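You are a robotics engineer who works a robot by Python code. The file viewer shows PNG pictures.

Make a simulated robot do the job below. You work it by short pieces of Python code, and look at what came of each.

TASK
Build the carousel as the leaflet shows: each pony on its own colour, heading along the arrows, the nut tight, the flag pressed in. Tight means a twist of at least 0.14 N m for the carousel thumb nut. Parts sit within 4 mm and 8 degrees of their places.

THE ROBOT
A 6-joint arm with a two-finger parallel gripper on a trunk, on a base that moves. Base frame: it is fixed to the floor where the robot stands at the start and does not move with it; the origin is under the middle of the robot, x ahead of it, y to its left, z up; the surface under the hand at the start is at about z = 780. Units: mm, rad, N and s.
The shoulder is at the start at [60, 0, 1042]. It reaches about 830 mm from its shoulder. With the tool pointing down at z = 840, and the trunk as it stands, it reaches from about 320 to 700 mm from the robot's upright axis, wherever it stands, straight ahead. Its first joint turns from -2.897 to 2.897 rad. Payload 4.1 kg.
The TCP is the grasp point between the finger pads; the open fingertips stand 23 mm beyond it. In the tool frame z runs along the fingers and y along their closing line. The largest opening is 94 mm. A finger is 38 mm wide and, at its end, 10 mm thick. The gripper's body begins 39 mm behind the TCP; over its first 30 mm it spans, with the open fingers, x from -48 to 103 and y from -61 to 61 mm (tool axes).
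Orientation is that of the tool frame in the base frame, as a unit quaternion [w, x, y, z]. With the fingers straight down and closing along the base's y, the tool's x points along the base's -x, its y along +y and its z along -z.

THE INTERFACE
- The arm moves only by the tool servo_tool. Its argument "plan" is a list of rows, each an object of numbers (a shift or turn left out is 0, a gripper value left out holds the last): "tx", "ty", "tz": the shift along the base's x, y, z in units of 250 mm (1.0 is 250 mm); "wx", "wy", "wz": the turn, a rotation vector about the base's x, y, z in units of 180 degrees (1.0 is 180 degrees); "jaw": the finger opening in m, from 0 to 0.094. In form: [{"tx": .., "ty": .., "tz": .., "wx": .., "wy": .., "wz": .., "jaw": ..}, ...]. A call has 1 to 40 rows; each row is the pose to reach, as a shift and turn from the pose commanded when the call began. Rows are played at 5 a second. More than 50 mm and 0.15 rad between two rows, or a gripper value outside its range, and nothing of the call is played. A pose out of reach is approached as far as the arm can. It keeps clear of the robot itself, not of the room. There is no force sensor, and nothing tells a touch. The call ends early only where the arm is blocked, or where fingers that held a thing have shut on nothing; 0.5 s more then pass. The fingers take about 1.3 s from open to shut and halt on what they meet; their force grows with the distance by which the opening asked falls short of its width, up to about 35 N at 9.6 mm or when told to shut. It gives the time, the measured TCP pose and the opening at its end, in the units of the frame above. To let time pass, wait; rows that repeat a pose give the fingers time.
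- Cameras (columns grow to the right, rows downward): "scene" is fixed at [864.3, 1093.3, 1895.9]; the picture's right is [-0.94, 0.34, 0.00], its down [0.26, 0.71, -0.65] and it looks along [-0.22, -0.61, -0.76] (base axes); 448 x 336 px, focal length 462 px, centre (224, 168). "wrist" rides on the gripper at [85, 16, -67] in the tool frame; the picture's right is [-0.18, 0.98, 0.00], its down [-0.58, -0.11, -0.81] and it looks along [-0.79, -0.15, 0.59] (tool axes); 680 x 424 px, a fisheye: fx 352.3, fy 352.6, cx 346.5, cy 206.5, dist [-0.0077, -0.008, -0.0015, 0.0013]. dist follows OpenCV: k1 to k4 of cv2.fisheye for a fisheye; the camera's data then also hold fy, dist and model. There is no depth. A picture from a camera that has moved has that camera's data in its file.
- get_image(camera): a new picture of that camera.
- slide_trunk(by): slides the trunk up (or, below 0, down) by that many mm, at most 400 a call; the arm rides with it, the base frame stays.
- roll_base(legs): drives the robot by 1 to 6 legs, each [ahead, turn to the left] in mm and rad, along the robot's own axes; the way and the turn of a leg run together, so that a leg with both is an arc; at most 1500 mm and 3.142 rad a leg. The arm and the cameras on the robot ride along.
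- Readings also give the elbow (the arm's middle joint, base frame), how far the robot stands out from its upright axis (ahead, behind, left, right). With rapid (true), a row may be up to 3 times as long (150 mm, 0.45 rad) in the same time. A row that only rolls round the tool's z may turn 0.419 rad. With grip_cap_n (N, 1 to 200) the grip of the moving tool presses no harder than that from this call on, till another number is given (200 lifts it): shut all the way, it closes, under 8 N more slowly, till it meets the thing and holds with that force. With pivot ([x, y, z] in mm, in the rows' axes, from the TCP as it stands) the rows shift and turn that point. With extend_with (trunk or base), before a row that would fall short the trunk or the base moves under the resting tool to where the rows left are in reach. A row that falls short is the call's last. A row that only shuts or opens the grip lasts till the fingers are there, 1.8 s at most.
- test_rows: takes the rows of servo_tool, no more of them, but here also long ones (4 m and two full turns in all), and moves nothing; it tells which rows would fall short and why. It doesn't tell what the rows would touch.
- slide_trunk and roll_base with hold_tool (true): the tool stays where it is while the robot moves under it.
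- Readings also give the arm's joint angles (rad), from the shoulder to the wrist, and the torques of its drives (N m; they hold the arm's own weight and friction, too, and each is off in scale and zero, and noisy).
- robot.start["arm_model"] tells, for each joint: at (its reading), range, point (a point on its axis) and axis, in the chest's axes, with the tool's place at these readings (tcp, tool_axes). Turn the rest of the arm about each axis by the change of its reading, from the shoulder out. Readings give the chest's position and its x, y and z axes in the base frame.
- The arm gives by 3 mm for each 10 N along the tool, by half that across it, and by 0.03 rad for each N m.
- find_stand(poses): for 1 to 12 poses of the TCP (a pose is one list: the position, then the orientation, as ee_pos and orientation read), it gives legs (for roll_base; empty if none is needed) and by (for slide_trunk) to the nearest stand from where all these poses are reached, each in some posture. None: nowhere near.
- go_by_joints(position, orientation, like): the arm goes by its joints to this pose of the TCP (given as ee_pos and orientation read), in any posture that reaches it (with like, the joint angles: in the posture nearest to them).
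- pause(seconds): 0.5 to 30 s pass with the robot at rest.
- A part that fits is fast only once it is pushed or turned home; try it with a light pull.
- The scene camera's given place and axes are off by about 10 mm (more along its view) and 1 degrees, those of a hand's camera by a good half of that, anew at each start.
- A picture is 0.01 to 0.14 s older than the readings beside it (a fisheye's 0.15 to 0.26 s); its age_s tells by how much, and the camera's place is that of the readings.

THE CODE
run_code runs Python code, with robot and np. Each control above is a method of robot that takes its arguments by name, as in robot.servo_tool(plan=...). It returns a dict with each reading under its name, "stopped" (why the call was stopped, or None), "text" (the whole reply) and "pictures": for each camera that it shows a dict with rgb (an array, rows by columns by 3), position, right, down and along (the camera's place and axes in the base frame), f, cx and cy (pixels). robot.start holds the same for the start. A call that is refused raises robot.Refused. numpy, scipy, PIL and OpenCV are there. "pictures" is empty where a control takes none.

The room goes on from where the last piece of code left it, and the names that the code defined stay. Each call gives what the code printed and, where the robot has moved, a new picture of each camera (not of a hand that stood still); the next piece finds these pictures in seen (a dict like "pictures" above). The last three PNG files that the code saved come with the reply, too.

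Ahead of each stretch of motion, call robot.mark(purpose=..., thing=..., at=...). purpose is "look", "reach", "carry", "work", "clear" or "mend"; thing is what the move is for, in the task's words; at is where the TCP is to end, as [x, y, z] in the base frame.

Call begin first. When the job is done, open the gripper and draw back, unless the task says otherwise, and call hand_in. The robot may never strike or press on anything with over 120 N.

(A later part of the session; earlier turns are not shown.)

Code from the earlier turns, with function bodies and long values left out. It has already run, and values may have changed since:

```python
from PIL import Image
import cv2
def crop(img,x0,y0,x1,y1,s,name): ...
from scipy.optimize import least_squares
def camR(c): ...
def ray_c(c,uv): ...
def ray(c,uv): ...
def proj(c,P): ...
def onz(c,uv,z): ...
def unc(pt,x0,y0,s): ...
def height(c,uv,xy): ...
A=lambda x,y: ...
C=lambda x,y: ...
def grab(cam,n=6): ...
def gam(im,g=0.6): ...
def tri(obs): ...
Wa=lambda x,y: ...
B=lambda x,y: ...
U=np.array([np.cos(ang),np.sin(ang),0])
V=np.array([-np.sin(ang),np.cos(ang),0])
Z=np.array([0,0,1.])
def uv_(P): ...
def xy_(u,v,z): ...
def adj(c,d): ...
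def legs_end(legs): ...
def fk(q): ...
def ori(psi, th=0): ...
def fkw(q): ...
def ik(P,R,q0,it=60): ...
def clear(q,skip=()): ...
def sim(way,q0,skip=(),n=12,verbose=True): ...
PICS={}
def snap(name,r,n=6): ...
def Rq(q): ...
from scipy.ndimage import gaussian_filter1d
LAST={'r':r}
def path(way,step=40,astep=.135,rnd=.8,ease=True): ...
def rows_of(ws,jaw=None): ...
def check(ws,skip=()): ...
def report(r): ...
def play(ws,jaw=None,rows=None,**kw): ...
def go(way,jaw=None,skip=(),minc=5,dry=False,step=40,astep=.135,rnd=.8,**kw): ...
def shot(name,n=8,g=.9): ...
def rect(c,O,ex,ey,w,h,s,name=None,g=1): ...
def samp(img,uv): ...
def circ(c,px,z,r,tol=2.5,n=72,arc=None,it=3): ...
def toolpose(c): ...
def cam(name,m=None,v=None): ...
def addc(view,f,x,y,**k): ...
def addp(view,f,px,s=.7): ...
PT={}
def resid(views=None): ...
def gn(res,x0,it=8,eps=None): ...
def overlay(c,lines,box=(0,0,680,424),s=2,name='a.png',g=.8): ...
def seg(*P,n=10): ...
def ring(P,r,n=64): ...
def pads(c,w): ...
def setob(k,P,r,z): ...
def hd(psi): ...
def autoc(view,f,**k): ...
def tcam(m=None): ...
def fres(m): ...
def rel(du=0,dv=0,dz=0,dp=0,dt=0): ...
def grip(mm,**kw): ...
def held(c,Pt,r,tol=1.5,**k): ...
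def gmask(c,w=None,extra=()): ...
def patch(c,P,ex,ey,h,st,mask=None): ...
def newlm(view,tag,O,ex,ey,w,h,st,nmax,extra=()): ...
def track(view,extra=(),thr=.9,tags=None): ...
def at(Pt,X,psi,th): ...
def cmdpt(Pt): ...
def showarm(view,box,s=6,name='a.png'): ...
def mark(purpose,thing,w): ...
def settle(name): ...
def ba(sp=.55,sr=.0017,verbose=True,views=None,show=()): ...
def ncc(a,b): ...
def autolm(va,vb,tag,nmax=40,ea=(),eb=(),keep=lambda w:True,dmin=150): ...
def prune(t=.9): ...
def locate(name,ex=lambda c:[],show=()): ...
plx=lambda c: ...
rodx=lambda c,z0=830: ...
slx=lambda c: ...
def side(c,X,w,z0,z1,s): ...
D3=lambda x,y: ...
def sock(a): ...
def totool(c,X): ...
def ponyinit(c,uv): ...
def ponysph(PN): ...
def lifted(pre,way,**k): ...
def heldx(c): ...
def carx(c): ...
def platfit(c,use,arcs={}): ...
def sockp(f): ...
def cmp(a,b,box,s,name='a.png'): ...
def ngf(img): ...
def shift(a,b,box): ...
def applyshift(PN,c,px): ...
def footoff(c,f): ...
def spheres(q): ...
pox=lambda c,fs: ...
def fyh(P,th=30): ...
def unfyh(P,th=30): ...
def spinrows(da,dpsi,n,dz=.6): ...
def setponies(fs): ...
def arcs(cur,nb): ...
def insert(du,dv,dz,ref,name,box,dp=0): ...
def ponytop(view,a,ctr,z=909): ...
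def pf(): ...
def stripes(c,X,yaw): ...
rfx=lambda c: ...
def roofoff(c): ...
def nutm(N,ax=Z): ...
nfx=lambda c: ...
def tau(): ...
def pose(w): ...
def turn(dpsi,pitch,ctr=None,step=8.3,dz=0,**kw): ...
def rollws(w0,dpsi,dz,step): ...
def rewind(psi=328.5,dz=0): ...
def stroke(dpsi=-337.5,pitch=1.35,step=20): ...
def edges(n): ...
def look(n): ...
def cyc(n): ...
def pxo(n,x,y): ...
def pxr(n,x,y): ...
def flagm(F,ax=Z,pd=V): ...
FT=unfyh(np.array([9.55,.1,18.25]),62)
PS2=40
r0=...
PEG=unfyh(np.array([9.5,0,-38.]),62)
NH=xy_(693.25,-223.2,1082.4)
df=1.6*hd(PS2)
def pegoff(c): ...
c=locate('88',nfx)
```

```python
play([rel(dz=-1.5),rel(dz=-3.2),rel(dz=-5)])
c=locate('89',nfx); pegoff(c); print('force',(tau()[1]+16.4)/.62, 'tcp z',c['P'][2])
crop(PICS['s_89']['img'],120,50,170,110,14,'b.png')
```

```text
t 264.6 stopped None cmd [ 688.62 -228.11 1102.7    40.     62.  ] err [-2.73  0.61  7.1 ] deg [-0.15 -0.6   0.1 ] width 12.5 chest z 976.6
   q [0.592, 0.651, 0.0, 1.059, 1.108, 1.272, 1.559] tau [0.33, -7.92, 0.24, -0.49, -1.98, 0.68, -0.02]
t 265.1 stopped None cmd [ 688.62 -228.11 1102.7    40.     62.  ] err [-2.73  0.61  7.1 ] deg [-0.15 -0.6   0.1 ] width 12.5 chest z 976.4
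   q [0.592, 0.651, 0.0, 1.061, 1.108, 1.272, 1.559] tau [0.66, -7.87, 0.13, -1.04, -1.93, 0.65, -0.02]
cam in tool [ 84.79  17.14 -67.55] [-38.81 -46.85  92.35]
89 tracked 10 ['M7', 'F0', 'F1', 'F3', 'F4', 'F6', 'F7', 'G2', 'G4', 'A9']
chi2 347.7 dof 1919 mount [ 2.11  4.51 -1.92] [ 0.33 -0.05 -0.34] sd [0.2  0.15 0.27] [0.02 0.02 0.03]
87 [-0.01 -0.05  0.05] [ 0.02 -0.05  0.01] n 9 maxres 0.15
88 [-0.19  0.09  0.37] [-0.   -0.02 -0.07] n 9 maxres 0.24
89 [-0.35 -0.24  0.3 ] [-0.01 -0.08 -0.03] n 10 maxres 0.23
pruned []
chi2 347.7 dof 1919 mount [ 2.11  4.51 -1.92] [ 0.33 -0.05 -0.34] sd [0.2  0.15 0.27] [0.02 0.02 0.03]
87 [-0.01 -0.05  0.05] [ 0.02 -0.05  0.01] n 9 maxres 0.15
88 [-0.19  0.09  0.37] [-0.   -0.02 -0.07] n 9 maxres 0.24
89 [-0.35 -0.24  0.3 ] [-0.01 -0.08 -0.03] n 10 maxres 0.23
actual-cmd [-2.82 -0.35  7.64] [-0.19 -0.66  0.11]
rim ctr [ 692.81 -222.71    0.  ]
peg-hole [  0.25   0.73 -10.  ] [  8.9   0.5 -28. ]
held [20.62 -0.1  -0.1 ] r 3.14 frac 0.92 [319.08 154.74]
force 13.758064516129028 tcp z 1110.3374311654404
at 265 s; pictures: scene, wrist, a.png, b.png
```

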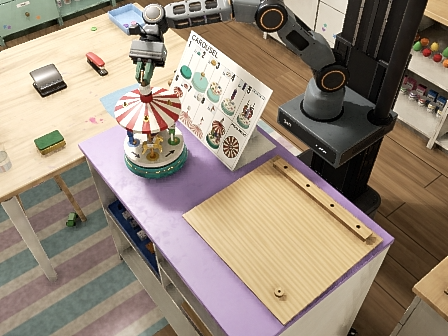

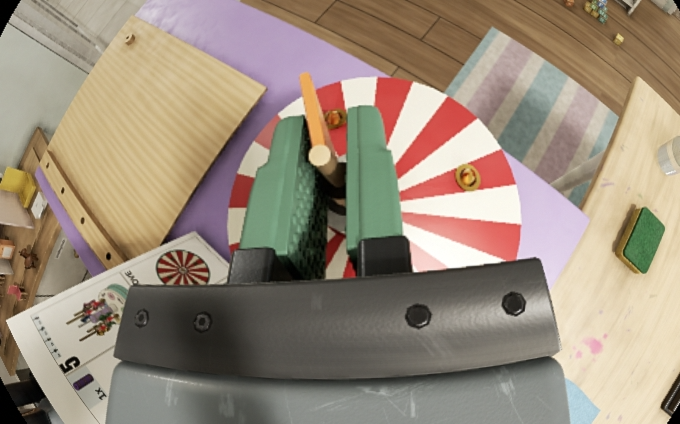

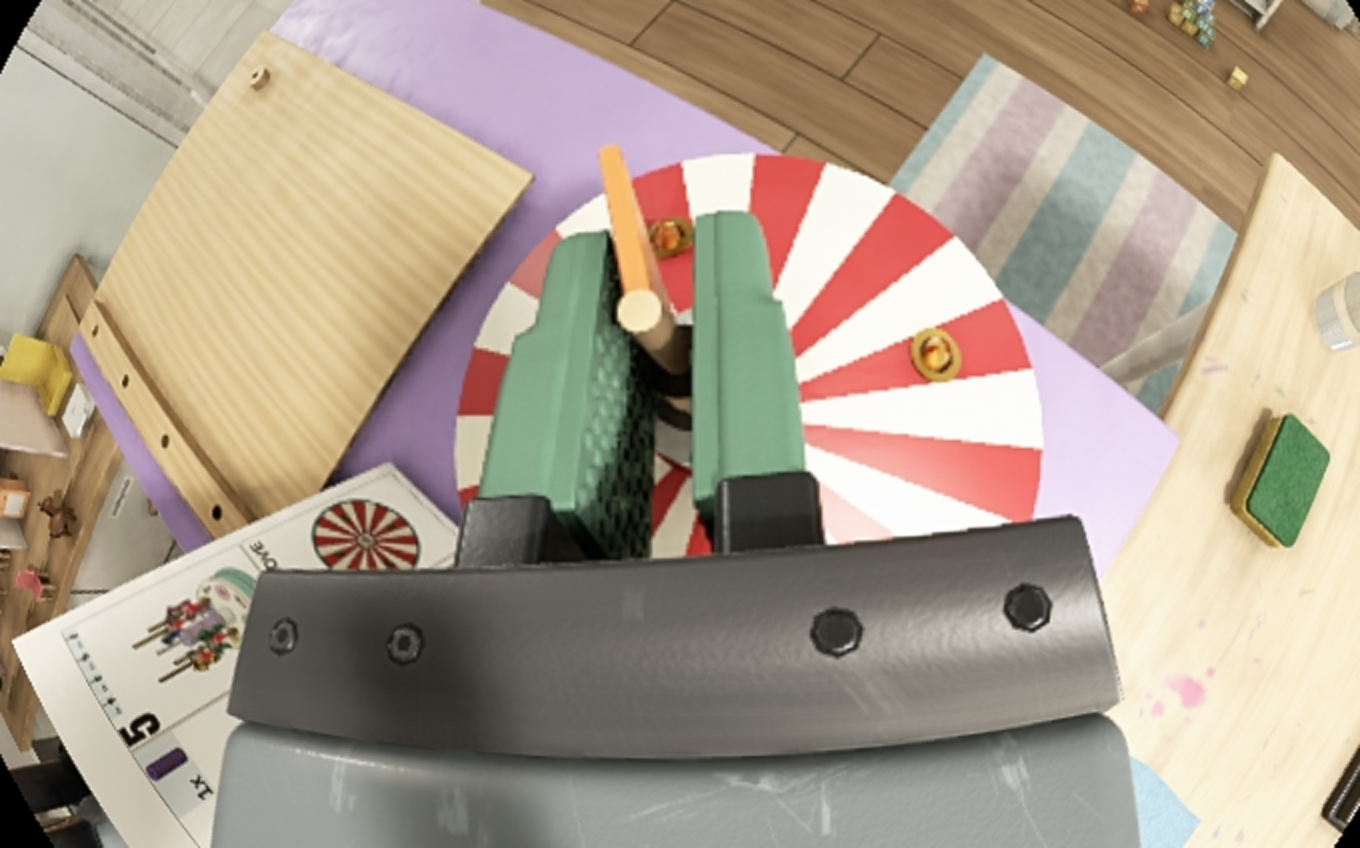

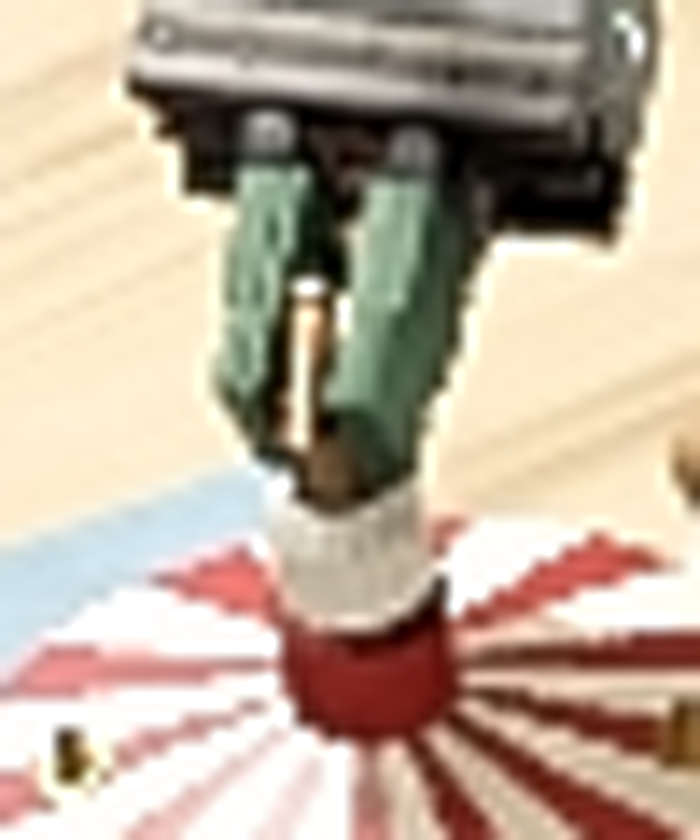

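```python
mark('work','flag',rel(dz=10))
play([rel(dz=d) for d in (3,6,8.3,10)])
c=locate('90',nfx); pegoff(c); print('force',(tau()[1]+16.4)/.62, 'tcp z',c['P'][2])
crop(PICS['s_90']['img'],120,50,170,110,14,'b.png')
```

```text
t 266.1 stopped None cmd [ 688.62 -228.11 1112.7    40.     62.  ] err [-2.38  0.69 -2.8 ] deg [-0.09 -0.01  0.04] width 12.5 chest z 977.8
   q [0.59, 0.649, 0.0, 1.056, 1.098, 1.276, 1.573] tau [-0.67, -18.27, 0.12, -8.75, 1.5, 0.5, 0.17]
t 266.6 stopped None cmd [ 688.62 -228.11 1112.7    40.     62.  ] err [-1.72  0.46  2.1 ] deg [-0.29  0.21  0.08] width 12.5 chest z 978.0
   q [0.59, 0.648, 0.0, 1.052, 1.094, 1.279, 1.578] tau [-0.68, -16.27, 0.14, -7.35, 1.09, 0.37, 0.01]
cam in tool [ 83.28  16.73 -67.35] [-38.62 -46.58  92.3 ]
90 tracked 9 ['M7', 'F0', 'F1', 'F3', 'F4', 'F7', 'G2', 'G4', 'A9']
chi2 349.5 dof 1937 mount [ 2.1   4.5  -1.96] [ 0.33 -0.04 -0.34] sd [0.2  0.15 0.27] [0.02 0.02 0.03]
88 [-0.18  0.12  0.37] [-0.   -0.02 -0.07] n 9 maxres 0.24
89 [-0.34 -0.21  0.3 ] [-0.02 -0.08 -0.03] n 10 maxres 0.22
90 [-0.04 -0.27 -0.08] [ 0.01 -0.06  0.02] n 9 maxres 0.13
pruned []
chi2 349.5 dof 1937 mount [ 2.1   4.5  -1.96] [ 0.33 -0.04 -0.34] sd [0.2  0.15 0.27] [0.02 0.02 0.03]
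88 [-0.18  0.12  0.37] [-0.   -0.02 -0.07] n 9 maxres 0.24
89 [-0.34 -0.21  0.3 ] [-0.02 -0.08 -0.03] n 10 maxres 0.22
90 [-0.04 -0.27 -0.08] [ 0.01 -0.06  0.02] n 9 maxres 0.13
actual-cmd [-1.71 -0.5   1.56] [-0.27  0.02  0.15]
rim ctr [ 694.63 -223.46    0.  ]
peg-hole [ 0.91  0.54 -6.17] [  8.44  -0.15 -31.83]
held [20.61 -0.12 -0.12] r 3.14 frac 0.94 [319.01 154.73]
force 0.2096774193548371 tcp z 1114.2571780468406
at 267 s; pictures: scene, wrist, a.png, b.png
```

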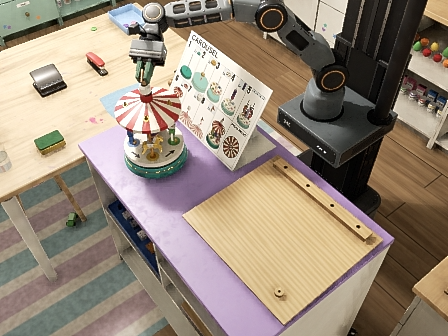

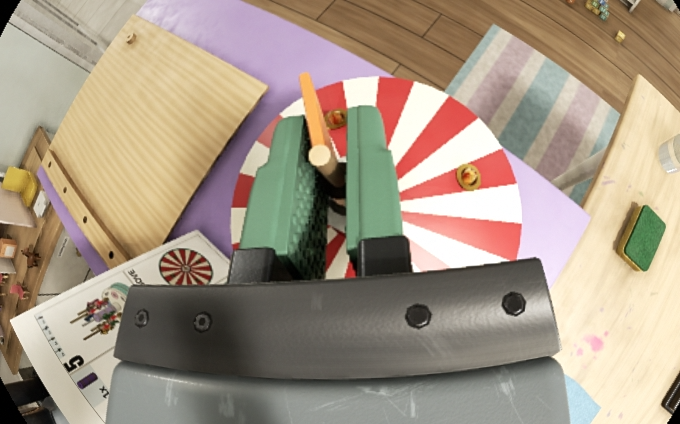

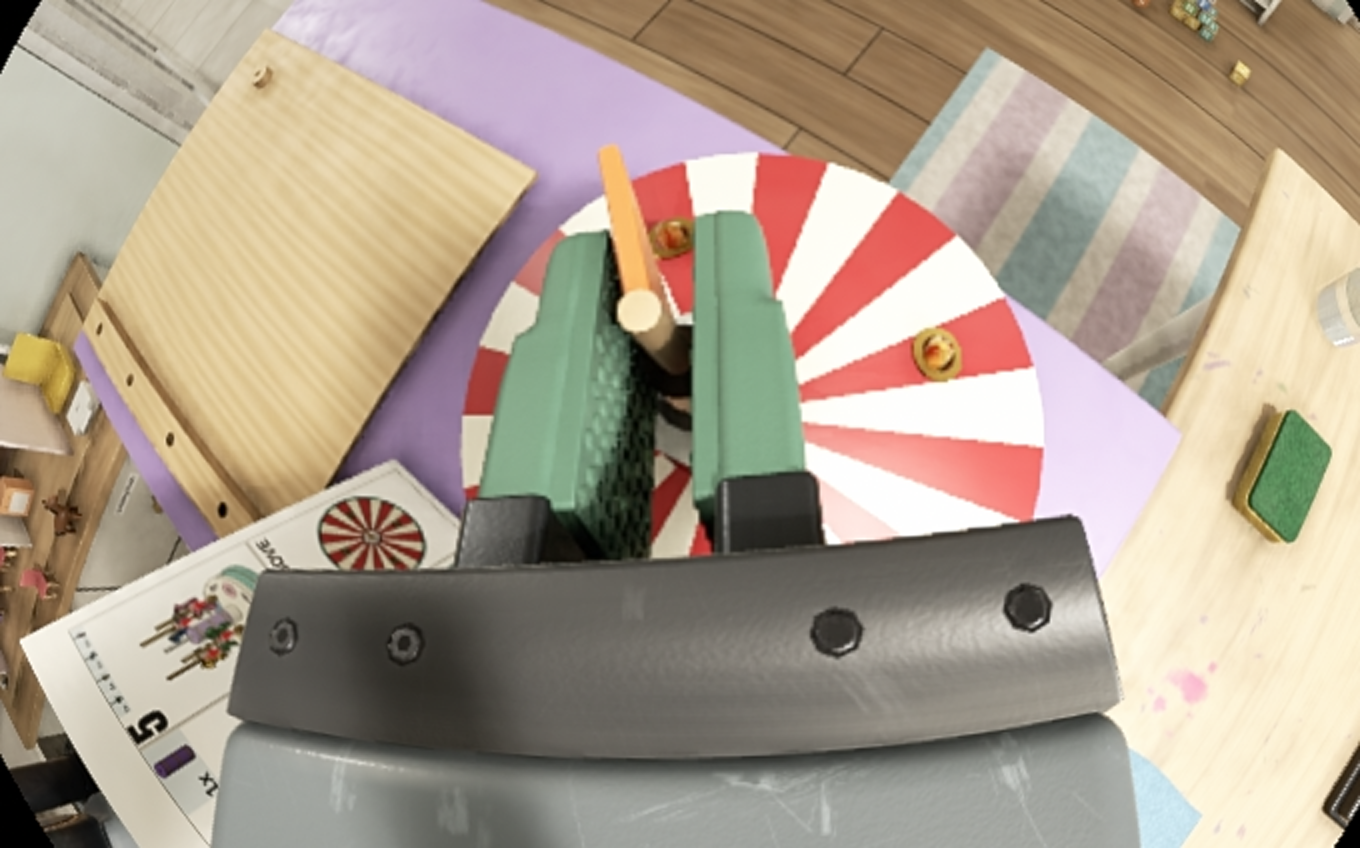

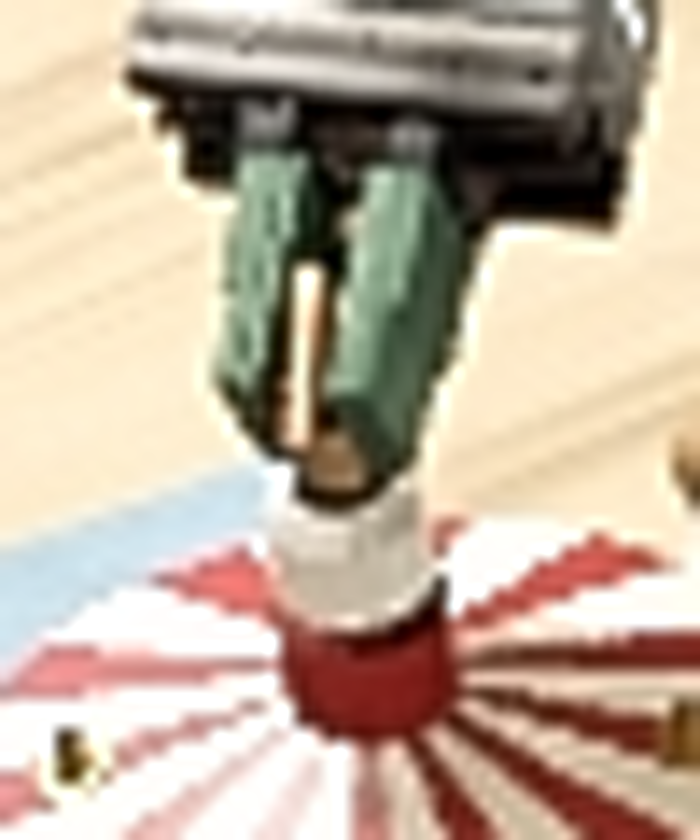

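```python
F=PT['flagtop']; print(uv_(F))
ims=[]
for n in ['6','22','56','55']:
    cc=cam(n); dd=F-cc['position']; hdv=np.r_[dd[:2],0]/np.linalg.norm(dd[:2]); ex=np.cross(hdv,Z)
    # plane through the barrel's near side
    O=np.r_[F[:2],822]-7*hdv-16*ex
    im=np.ascontiguousarray(np.clip(gam(np.clip(rect(cc,O,ex,-Z,32,42,10),0,255),.7 if n=='6' else 1.3),0,255).astype(np.uint8))
    for z in range(782,822,2):
        y=int((822-z)*10); cv2.line(im,(150,y),(156 if z%10 else 165,y),(0,0,255),1)
        if z%10==0: cv2.putText(im,str(z),(2,y+4),0,.45,(0,0,255),1)
    O=np.r_[F[:2],856]-16*ex
    im2=np.ascontiguousarray(np.clip(rect(cc,O,ex,-Z,32,18,10),0,255).astype(np.uint8))
    for z in range(840,856,2):
        y=int((856-z)*10); cv2.line(im2,(157,y),(163 if z%10 else 170,y),(0,0,255),1)
        if z%10==0: cv2.putText(im2,str(z),(2,y+4),0,.45,(0,0,255),1)
    ims.append(np.vstack([im2,im]))
Image.fromarray(np.hstack(ims)).save('a.png')
crop(gam(PICS['89']['img'],.6),310,140,365,245,9,'b.png')
```

```text
[726.88 409.2  847.53]
at 267 s; pictures: a.png, b.png
```

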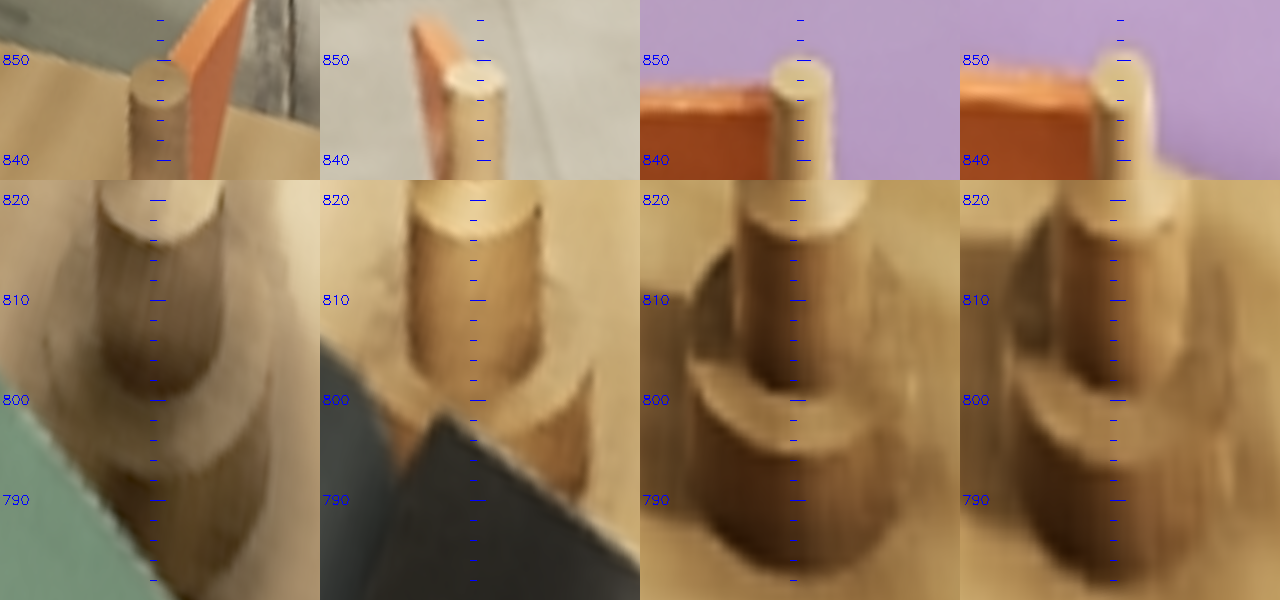

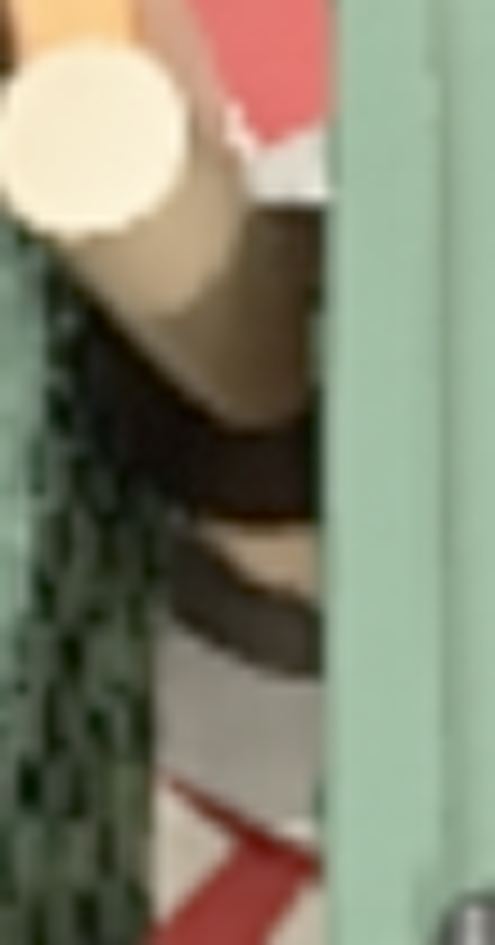

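```python
mark('mend','flag',(688.6,-228.1,1110))
play([rel(dz=d) for d in (2,5.5,8.5,10,10,8.5,6,4.5)])
assert abs(tau()[1]+16.4)<1.5
play([rel(dz=-d) for d in (2,4,6,7)])
c=locate('91',nfx); pegoff(c); print('force',(tau()[1]+16.4)/.62, 'tcp z',c['P'][2])
```

```text
t 268.7 stopped None cmd [ 688.62 -228.11 1117.2    40.     62.  ] err [-2.53 -0.63  0.8 ] deg [-0.17  0.07  0.16] width 12.5 chest z 978.0
   q [0.59, 0.648, 0.0, 1.038, 1.093, 1.285, 1.588] tau [0.12, -16.28, 0.09, -6.99, 0.84, 0.16, -0.02]
t 269.7 stopped None cmd [ 688.62 -228.11 1110.2    40.     62.  ] err [-0.39  0.31  1.3 ] deg [-0.15 -0.02  0.13] width 12.5 chest z 978.0
   q [0.59, 0.651, 0.0, 1.054, 1.1, 1.278, 1.571] tau [0.01, -15.22, 0.15, -6.49, 0.65, 0.14, 0.03]
t 270.2 stopped None cmd [ 688.62 -228.11 1110.2    40.     62.  ] err [-0.39  0.31  1.3 ] deg [-0.17  0.07  0.16] width 12.5 chest z 978.0
   q [0.59, 0.651, 0.0, 1.054, 1.1, 1.278, 1.571] tau [0.24, -14.97, 0.26, -6.34, 0.52, 0.29, 0.07]
cam in tool [ 82.83  16.21 -69.18] [-38.69 -46.6   92.4 ]
91 tracked 9 ['M7', 'F0', 'F1', 'F3', 'F4', 'F7', 'G2', 'G4', 'A9']
chi2 352.0 dof 1955 mount [ 2.12  4.48 -2.  ] [ 0.33 -0.04 -0.34] sd [0.2  0.15 0.26] [0.02 0.02 0.03]
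89 [-0.32 -0.19  0.28] [-0.01 -0.07 -0.03] n 10 maxres 0.23
90 [-0.01 -0.25 -0.1 ] [ 0.01 -0.05  0.02] n 9 maxres 0.12
91 [-0.36 -0.25  0.21] [-0.03 -0.05 -0.  ] n 9 maxres 0.21
pruned []
chi2 352.0 dof 1955 mount [ 2.12  4.48 -2.  ] [ 0.33 -0.04 -0.34] sd [0.2  0.15 0.26] [0.02 0.02 0.03]
89 [-0.32 -0.19  0.28] [-0.01 -0.07 -0.03] n 10 maxres 0.23
90 [-0.01 -0.25 -0.1 ] [ 0.01 -0.05  0.02] n 9 maxres 0.12
91 [-0.36 -0.25  0.21] [-0.03 -0.05 -0.  ] n 9 maxres 0.21
actual-cmd [-1.59 -1.02  1.28] [-0.18 -0.06  0.15]
rim ctr [ 694.04 -223.34    0.  ]
peg-hole [ 1.09  0.07 -8.93] [  8.61  -0.62 -29.07]
held [20.6  -0.17 -0.14] r 3.14 frac 0.93 [318.94 154.75]
force 2.3064516129032224 tcp z 1111.4810722253465
at 270 s; pictures: scene, wrist, a.png
```

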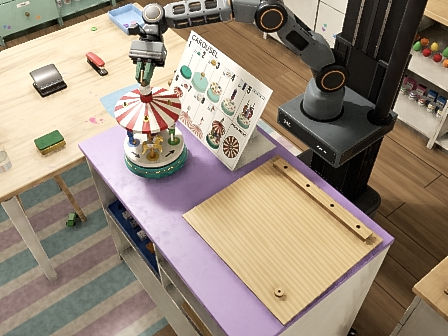

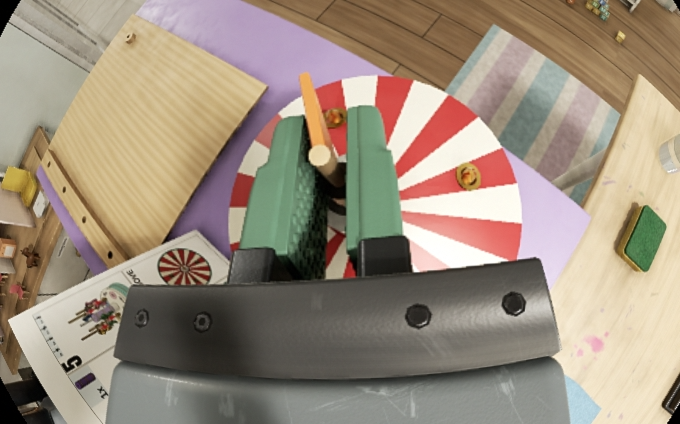

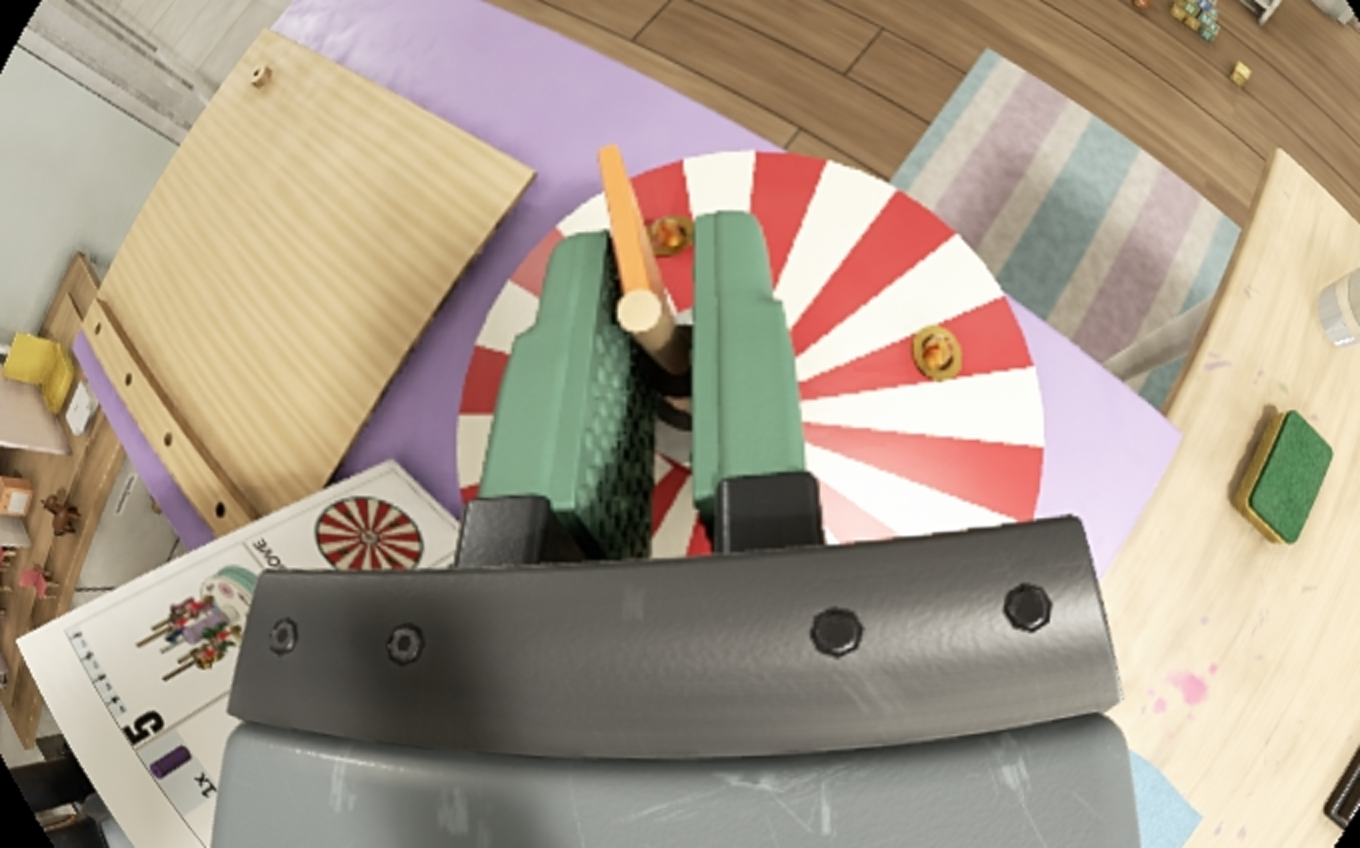

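```python
def rimfit(n):
    cc=cam(n); m=gmask(cc); ctr=np.r_[NH[:2],991.]
    an=np.radians(np.arange(0,360,1.)); D=np.cos(an)[:,None]*U+np.sin(an)[:,None]*V; rs=103+np.linspace(-4,4,81)
    P=ctr+D[:,None]*rs[None,:,None]; uv=proj(cc,P.reshape(-1,3)).reshape(len(an),-1,2); pr=samp(cc['img'],uv)
    g=np.linalg.norm(gaussian_filter1d(pr,4,axis=1,order=1,mode='nearest'),axis=2); j=g.argmax(1); e=uv[np.arange(len(an)),j]; E=P[np.arange(len(an)),j]
    ok=(j>5)&(j<75)&(e[:,1]<245)&((e[:,0]>328)|((e[:,0]<250)&(e[:,1]>150)&(e[:,1]<225)))&(pr[:,5,1]<140)
    o=least_squares(lambda x:np.linalg.norm(E[ok,:2]-x[:2],axis=1)-x[2],np.r_[ctr[:2],103],loss='cauchy',f_scale=.2)
    C=cc['position']+(np.r_[o.x[:2],991]-cc['position'])*103/o.x[2]
    return fyh(totool(cc,C+91.4*Z),62),ok.sum()
for n in ['86','87','88','89','90','91']: print(n,PICS[n]['cmd'][2],*rimfit(n))
for a,b in [('88','89'),('88','90'),('88','91'),('88','87')]:
    print(a,b,shift(a,b,(440,130,510,230))[0],shift(a,b,(335,80,420,103))[0],shift(a,b,(331,222,343,245))[0])
ims=[cv2.resize(np.clip(gam(PICS[n]['img'][140:260,320:355],.6),0,255).astype(np.uint8),None,fx=7,fy=7,interpolation=cv2.INTER_CUBIC) for n in ['87','88','89','90','91']]
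Image.fromarray(np.hstack(ims)).save('a.png')
```

```text
86 1124.0 [  9.21   0.9  -42.07] 71
87 1117.7 [  9.49   0.46 -36.38] 71
88 1107.7 [  9.36   0.03 -29.31] 71
89 1102.7 [  9.29   0.15 -29.38] 72
90 1112.7 [  9.02   0.64 -31.45] 71
91 1110.2 [  9.13   0.   -29.31] 72
88 89 [-0.78  0.84] [-0.59  0.91] [-0.39  0.23]
88 90 [0.41 0.21] [1.   0.63] [1.42 0.  ]
88 91 [-0.   -0.19] [-0.04 -0.43] [-0.08  0.09]
88 87 [-0.84  1.16] [1.77 2.15] [ 2.78 -0.19]
at 270 s; pictures: a.png
```

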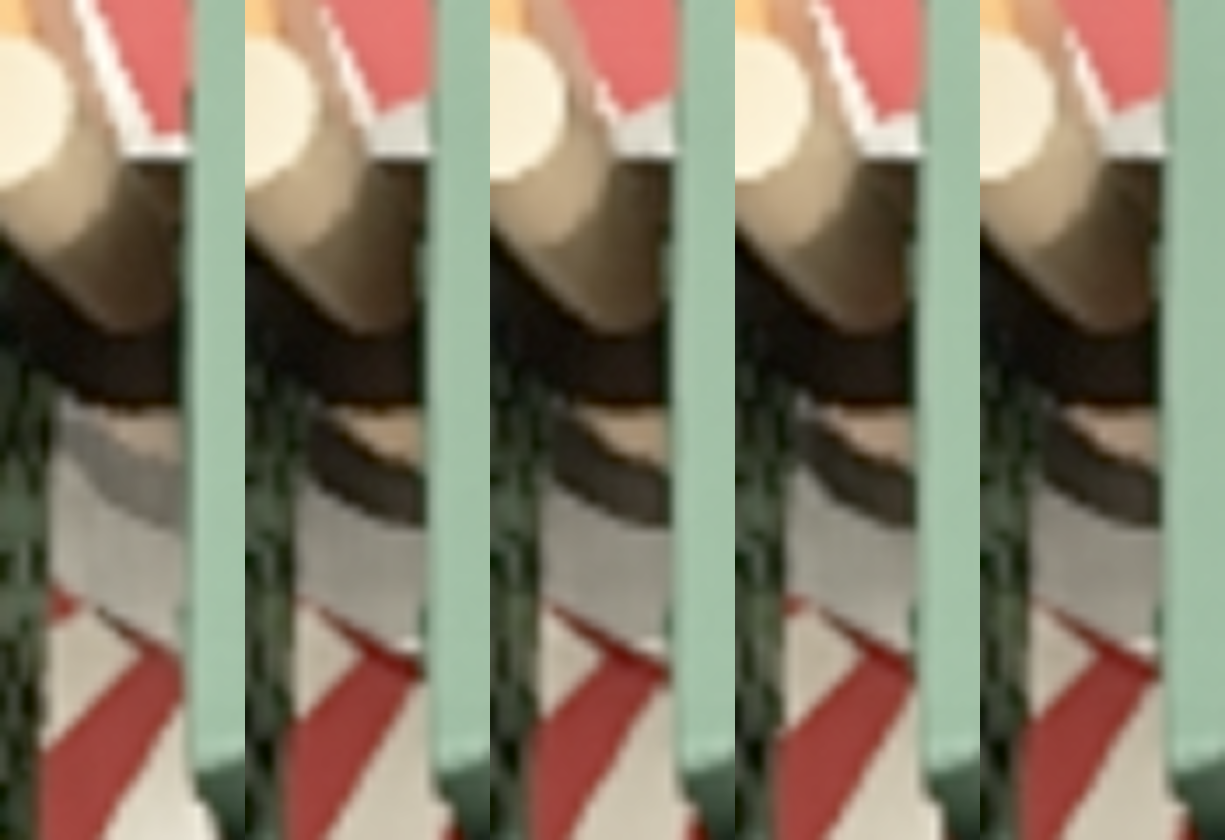

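```python
mark('work','flag',(688.6,-228.1,1110))
play([rel(dz=-d) for d in (2,5,8,10.5,12,12)])
t_=tau(); print('force',(t_[1]+16.4)/.58,(t_[3]+7.5)/.40)
shot('92'); print(rimfit('92')); held(cam('92'),FT,3,1)
play([rel(dz=d) for d in (3,7,10,11.5)])
c=settle('93'); print(rimfit('93')); held(c,FT,3,1); print('force',(tau()[1]+16.4)/.58)
```

```text
t 271.4 stopped None cmd [ 688.62 -228.11 1098.2    40.     62.  ] err [-0.9   0.38 13.1 ] deg [-0.03 -0.94 -0.02] width 12.5 chest z 978.4
   q [0.592, 0.649, 0.0, 1.068, 1.115, 1.267, 1.548] tau [-0.11, -3.94, 0.03, 2.05, -3.24, 0.98, 0.03]
force 21.482758620689655 23.875
cam in tool [ 82.3   15.8  -68.68] [-38.71 -46.74  92.26]
(array([  9.38,  -0.13, -29.1 ]), np.int64(70))
held [20.72 -0.07  0.1 ] r 3.14 frac 0.97 [319.22 153.8 ]
t 272.3 stopped None cmd [ 688.62 -228.11 1109.7    40.     62.  ] err [-0.49  0.34  1.7 ] deg [-0.1  -0.33  0.17] width 12.5 chest z 975.6
   q [0.59, 0.651, 0.0, 1.056, 1.103, 1.274, 1.566] tau [-0.87, -13.67, 0.1, -5.9, 0.18, 0.37, 0.12]
t 272.8 stopped None cmd [ 688.62 -228.11 1109.7    40.     62.  ] err [-0.49  0.34  1.7 ] deg [-0.11 -0.27  0.12] width 12.5 chest z 975.9
   q [0.59, 0.651, 0.0, 1.058, 1.103, 1.274, 1.567] tau [-0.65, -13.88, 0.38, -5.53, 0.29, 0.28, 0.06]
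cam in tool [ 83.33  16.1  -68.82] [-38.69 -46.75  92.35]
(array([  9.36,  -0.08, -29.12]), np.int64(70))
held [20.72 -0.11  0.1 ] r 3.13 frac 0.99 [319.1  153.79]
force 4.344827586206893
at 273 s; pictures: scene, wrist, a.png
```

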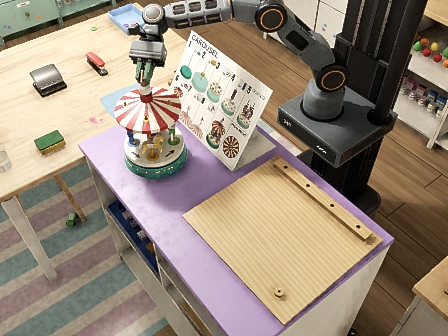

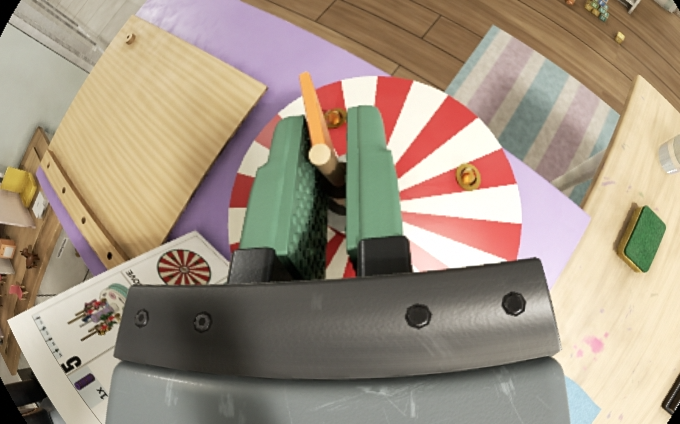

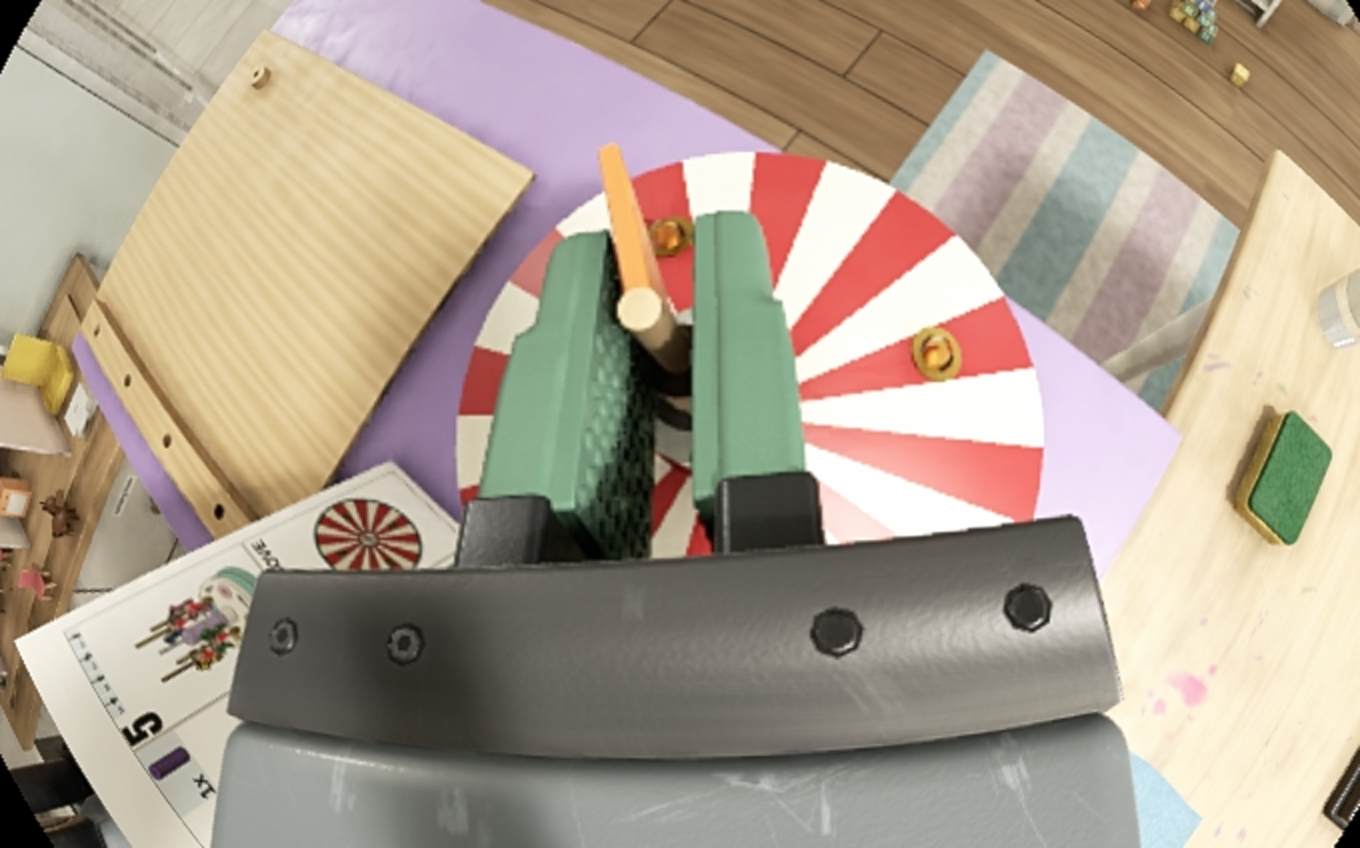

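```python
grip(0,grip_cap_n=1)
if LAST['r']['width']>12.9:
    play([rel(dz=d) for d in (1,2,3,4,5,5.5)])
    c=settle('94'); print(rimfit('94')); print('force',(tau()[1]+16.4)/.58)
    print(shift('93','94',(305,140,332,168)))
```

```text
t 273.8 stopped None cmd [ 688.62 -228.11 1109.7    40.     62.  ] err [-0.45  0.44  1.3 ] deg [-0.15 -0.02  0.13] width 13.7 chest z 975.9
   q [0.59, 0.649, 0.0, 1.058, 1.1, 1.274, 1.569] tau [-1.03, -15.14, 0.3, -6.42, 0.54, 0.12, 0.03]
t 275.4 stopped None cmd [ 688.62 -228.11 1115.2    40.     62.  ] err [-2.1  -1.52 -0.2 ] deg [-0.09 -0.01  0.04] width 13.7 chest z 975.9
   q [0.59, 0.649, 0.0, 1.044, 1.093, 1.281, 1.585] tau [0.16, -15.98, 0.27, -7.13, 0.99, -0.03, 0.03]
t 275.9 stopped None cmd [ 688.62 -228.11 1115.2    40.     62.  ] err [-2.1  -1.52 -0.6 ] deg [-0.11  0.08  0.07] width 13.7 chest z 975.9
   q [0.59, 0.649, 0.0, 1.044, 1.093, 1.281, 1.585] tau [0.48, -16.06, 0.27, -7.57, 1.0, 0.03, 0.02]
cam in tool [ 83.85  15.31 -66.9 ] [-38.85 -46.91  92.3 ]
(array([  9.92,  -0.18, -33.12]), np.int64(75))
force 0.586206896551724
(array([-0.23,  4.37]), np.float32(0.9607606))
at 276 s; pictures: scene, wrist, a.png
```

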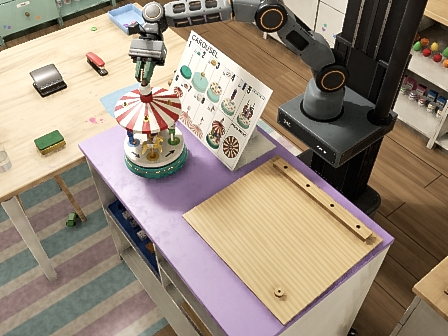

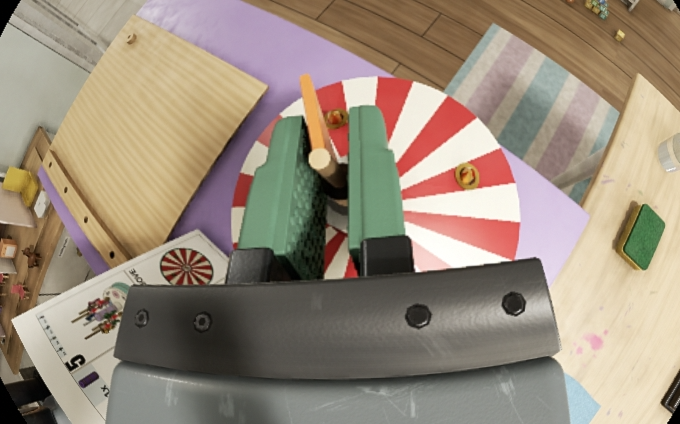

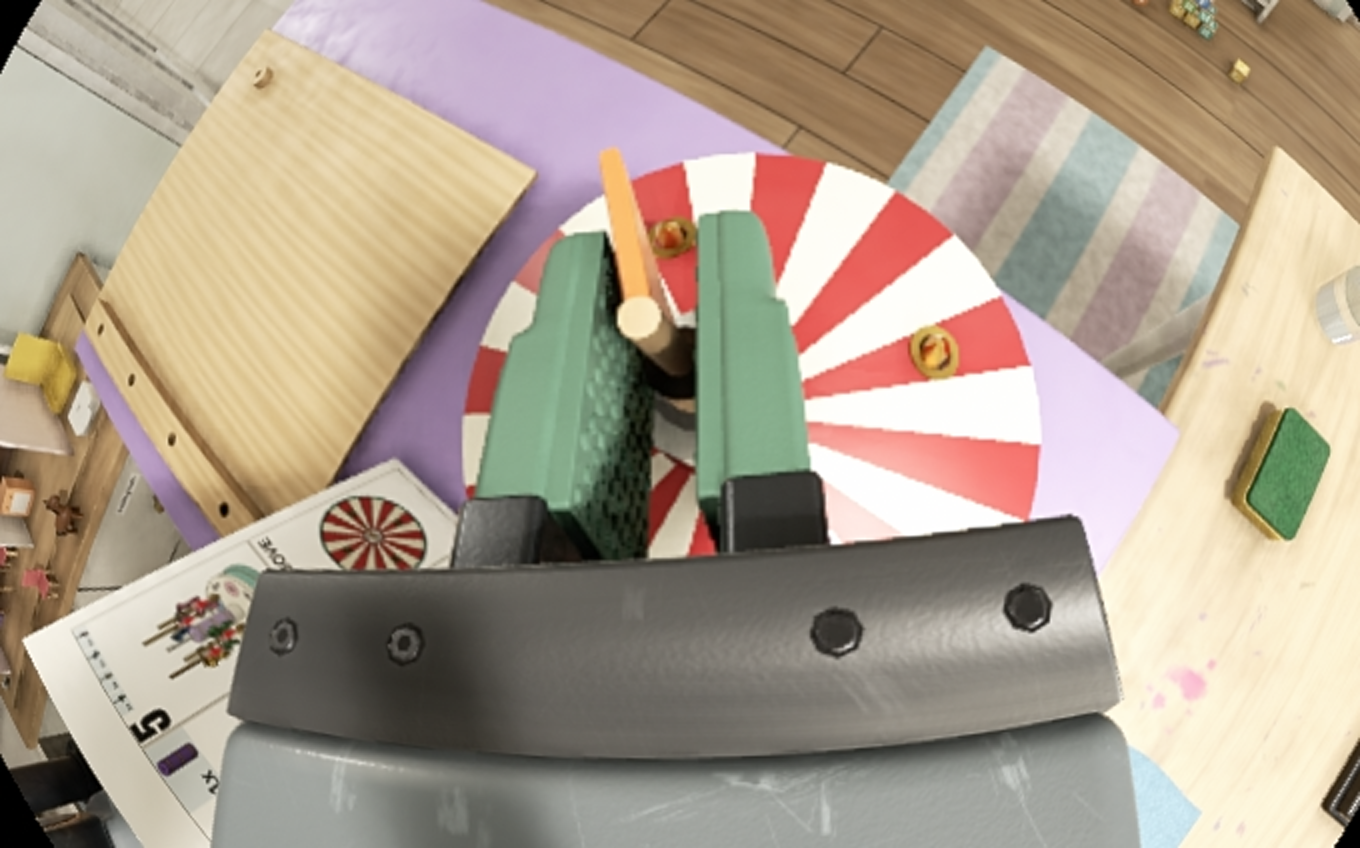

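```python
for n,px in [('91',(319,154.7)),('93',(319.1,153.8)),('94',(318.9,158.2))]:
    cc=cam(n); P=cc['P']+cc['R']@FT; d=circ(cc,np.array(px),P[2],3.1,.6); print(n,d['px'],d['r'],d['frac'],fyh(totool(cc,d['ctr']),62))
print('tip',shift('93','94',(297,70,314,84)),'shoulder front',shift('93','94',(339,160,346,168)),'shoulder back',shift('93','94',(334,192,345,202)))
ims=[cv2.resize(np.clip(gam(PICS[n]['img'][65:250,295:355],.6),0,255).astype(np.uint8),None,fx=6,fy=6,interpolation=cv2.INTER_CUBIC) for n in ['90','91','93','94']]
Image.fromarray(np.hstack(ims)).save('a.png')
ims=[cv2.resize(np.clip(PICS['s_'+n]['img'][62:102,130:160],0,255).astype(np.uint8),None,fx=12,fy=12,interpolation=cv2.INTER_CUBIC) for n in ['90','91','93','94']]
Image.fromarray(np.hstack(ims)).save('b.png')
```

```text
91 [318.93 154.76] 3.1421571863718647 0.9305555555555556 [ 9.55 -0.17 18.25]
93 [319.1  153.79] 3.1322432621840455 0.9861111111111112 [ 9.82 -0.11 18.25]
94 [318.86 158.14] 3.1085309426900483 0.9861111111111112 [ 8.58 -0.26 18.25]
tip (array([0.2, 1.9]), np.float32(0.9926682)) shoulder front (array([1.66, 1.32]), np.float32(0.9155745)) shoulder back (array([1.78, 1.2 ]), np.float32(0.93120855))
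at 276 s; pictures: a.png, b.png
```

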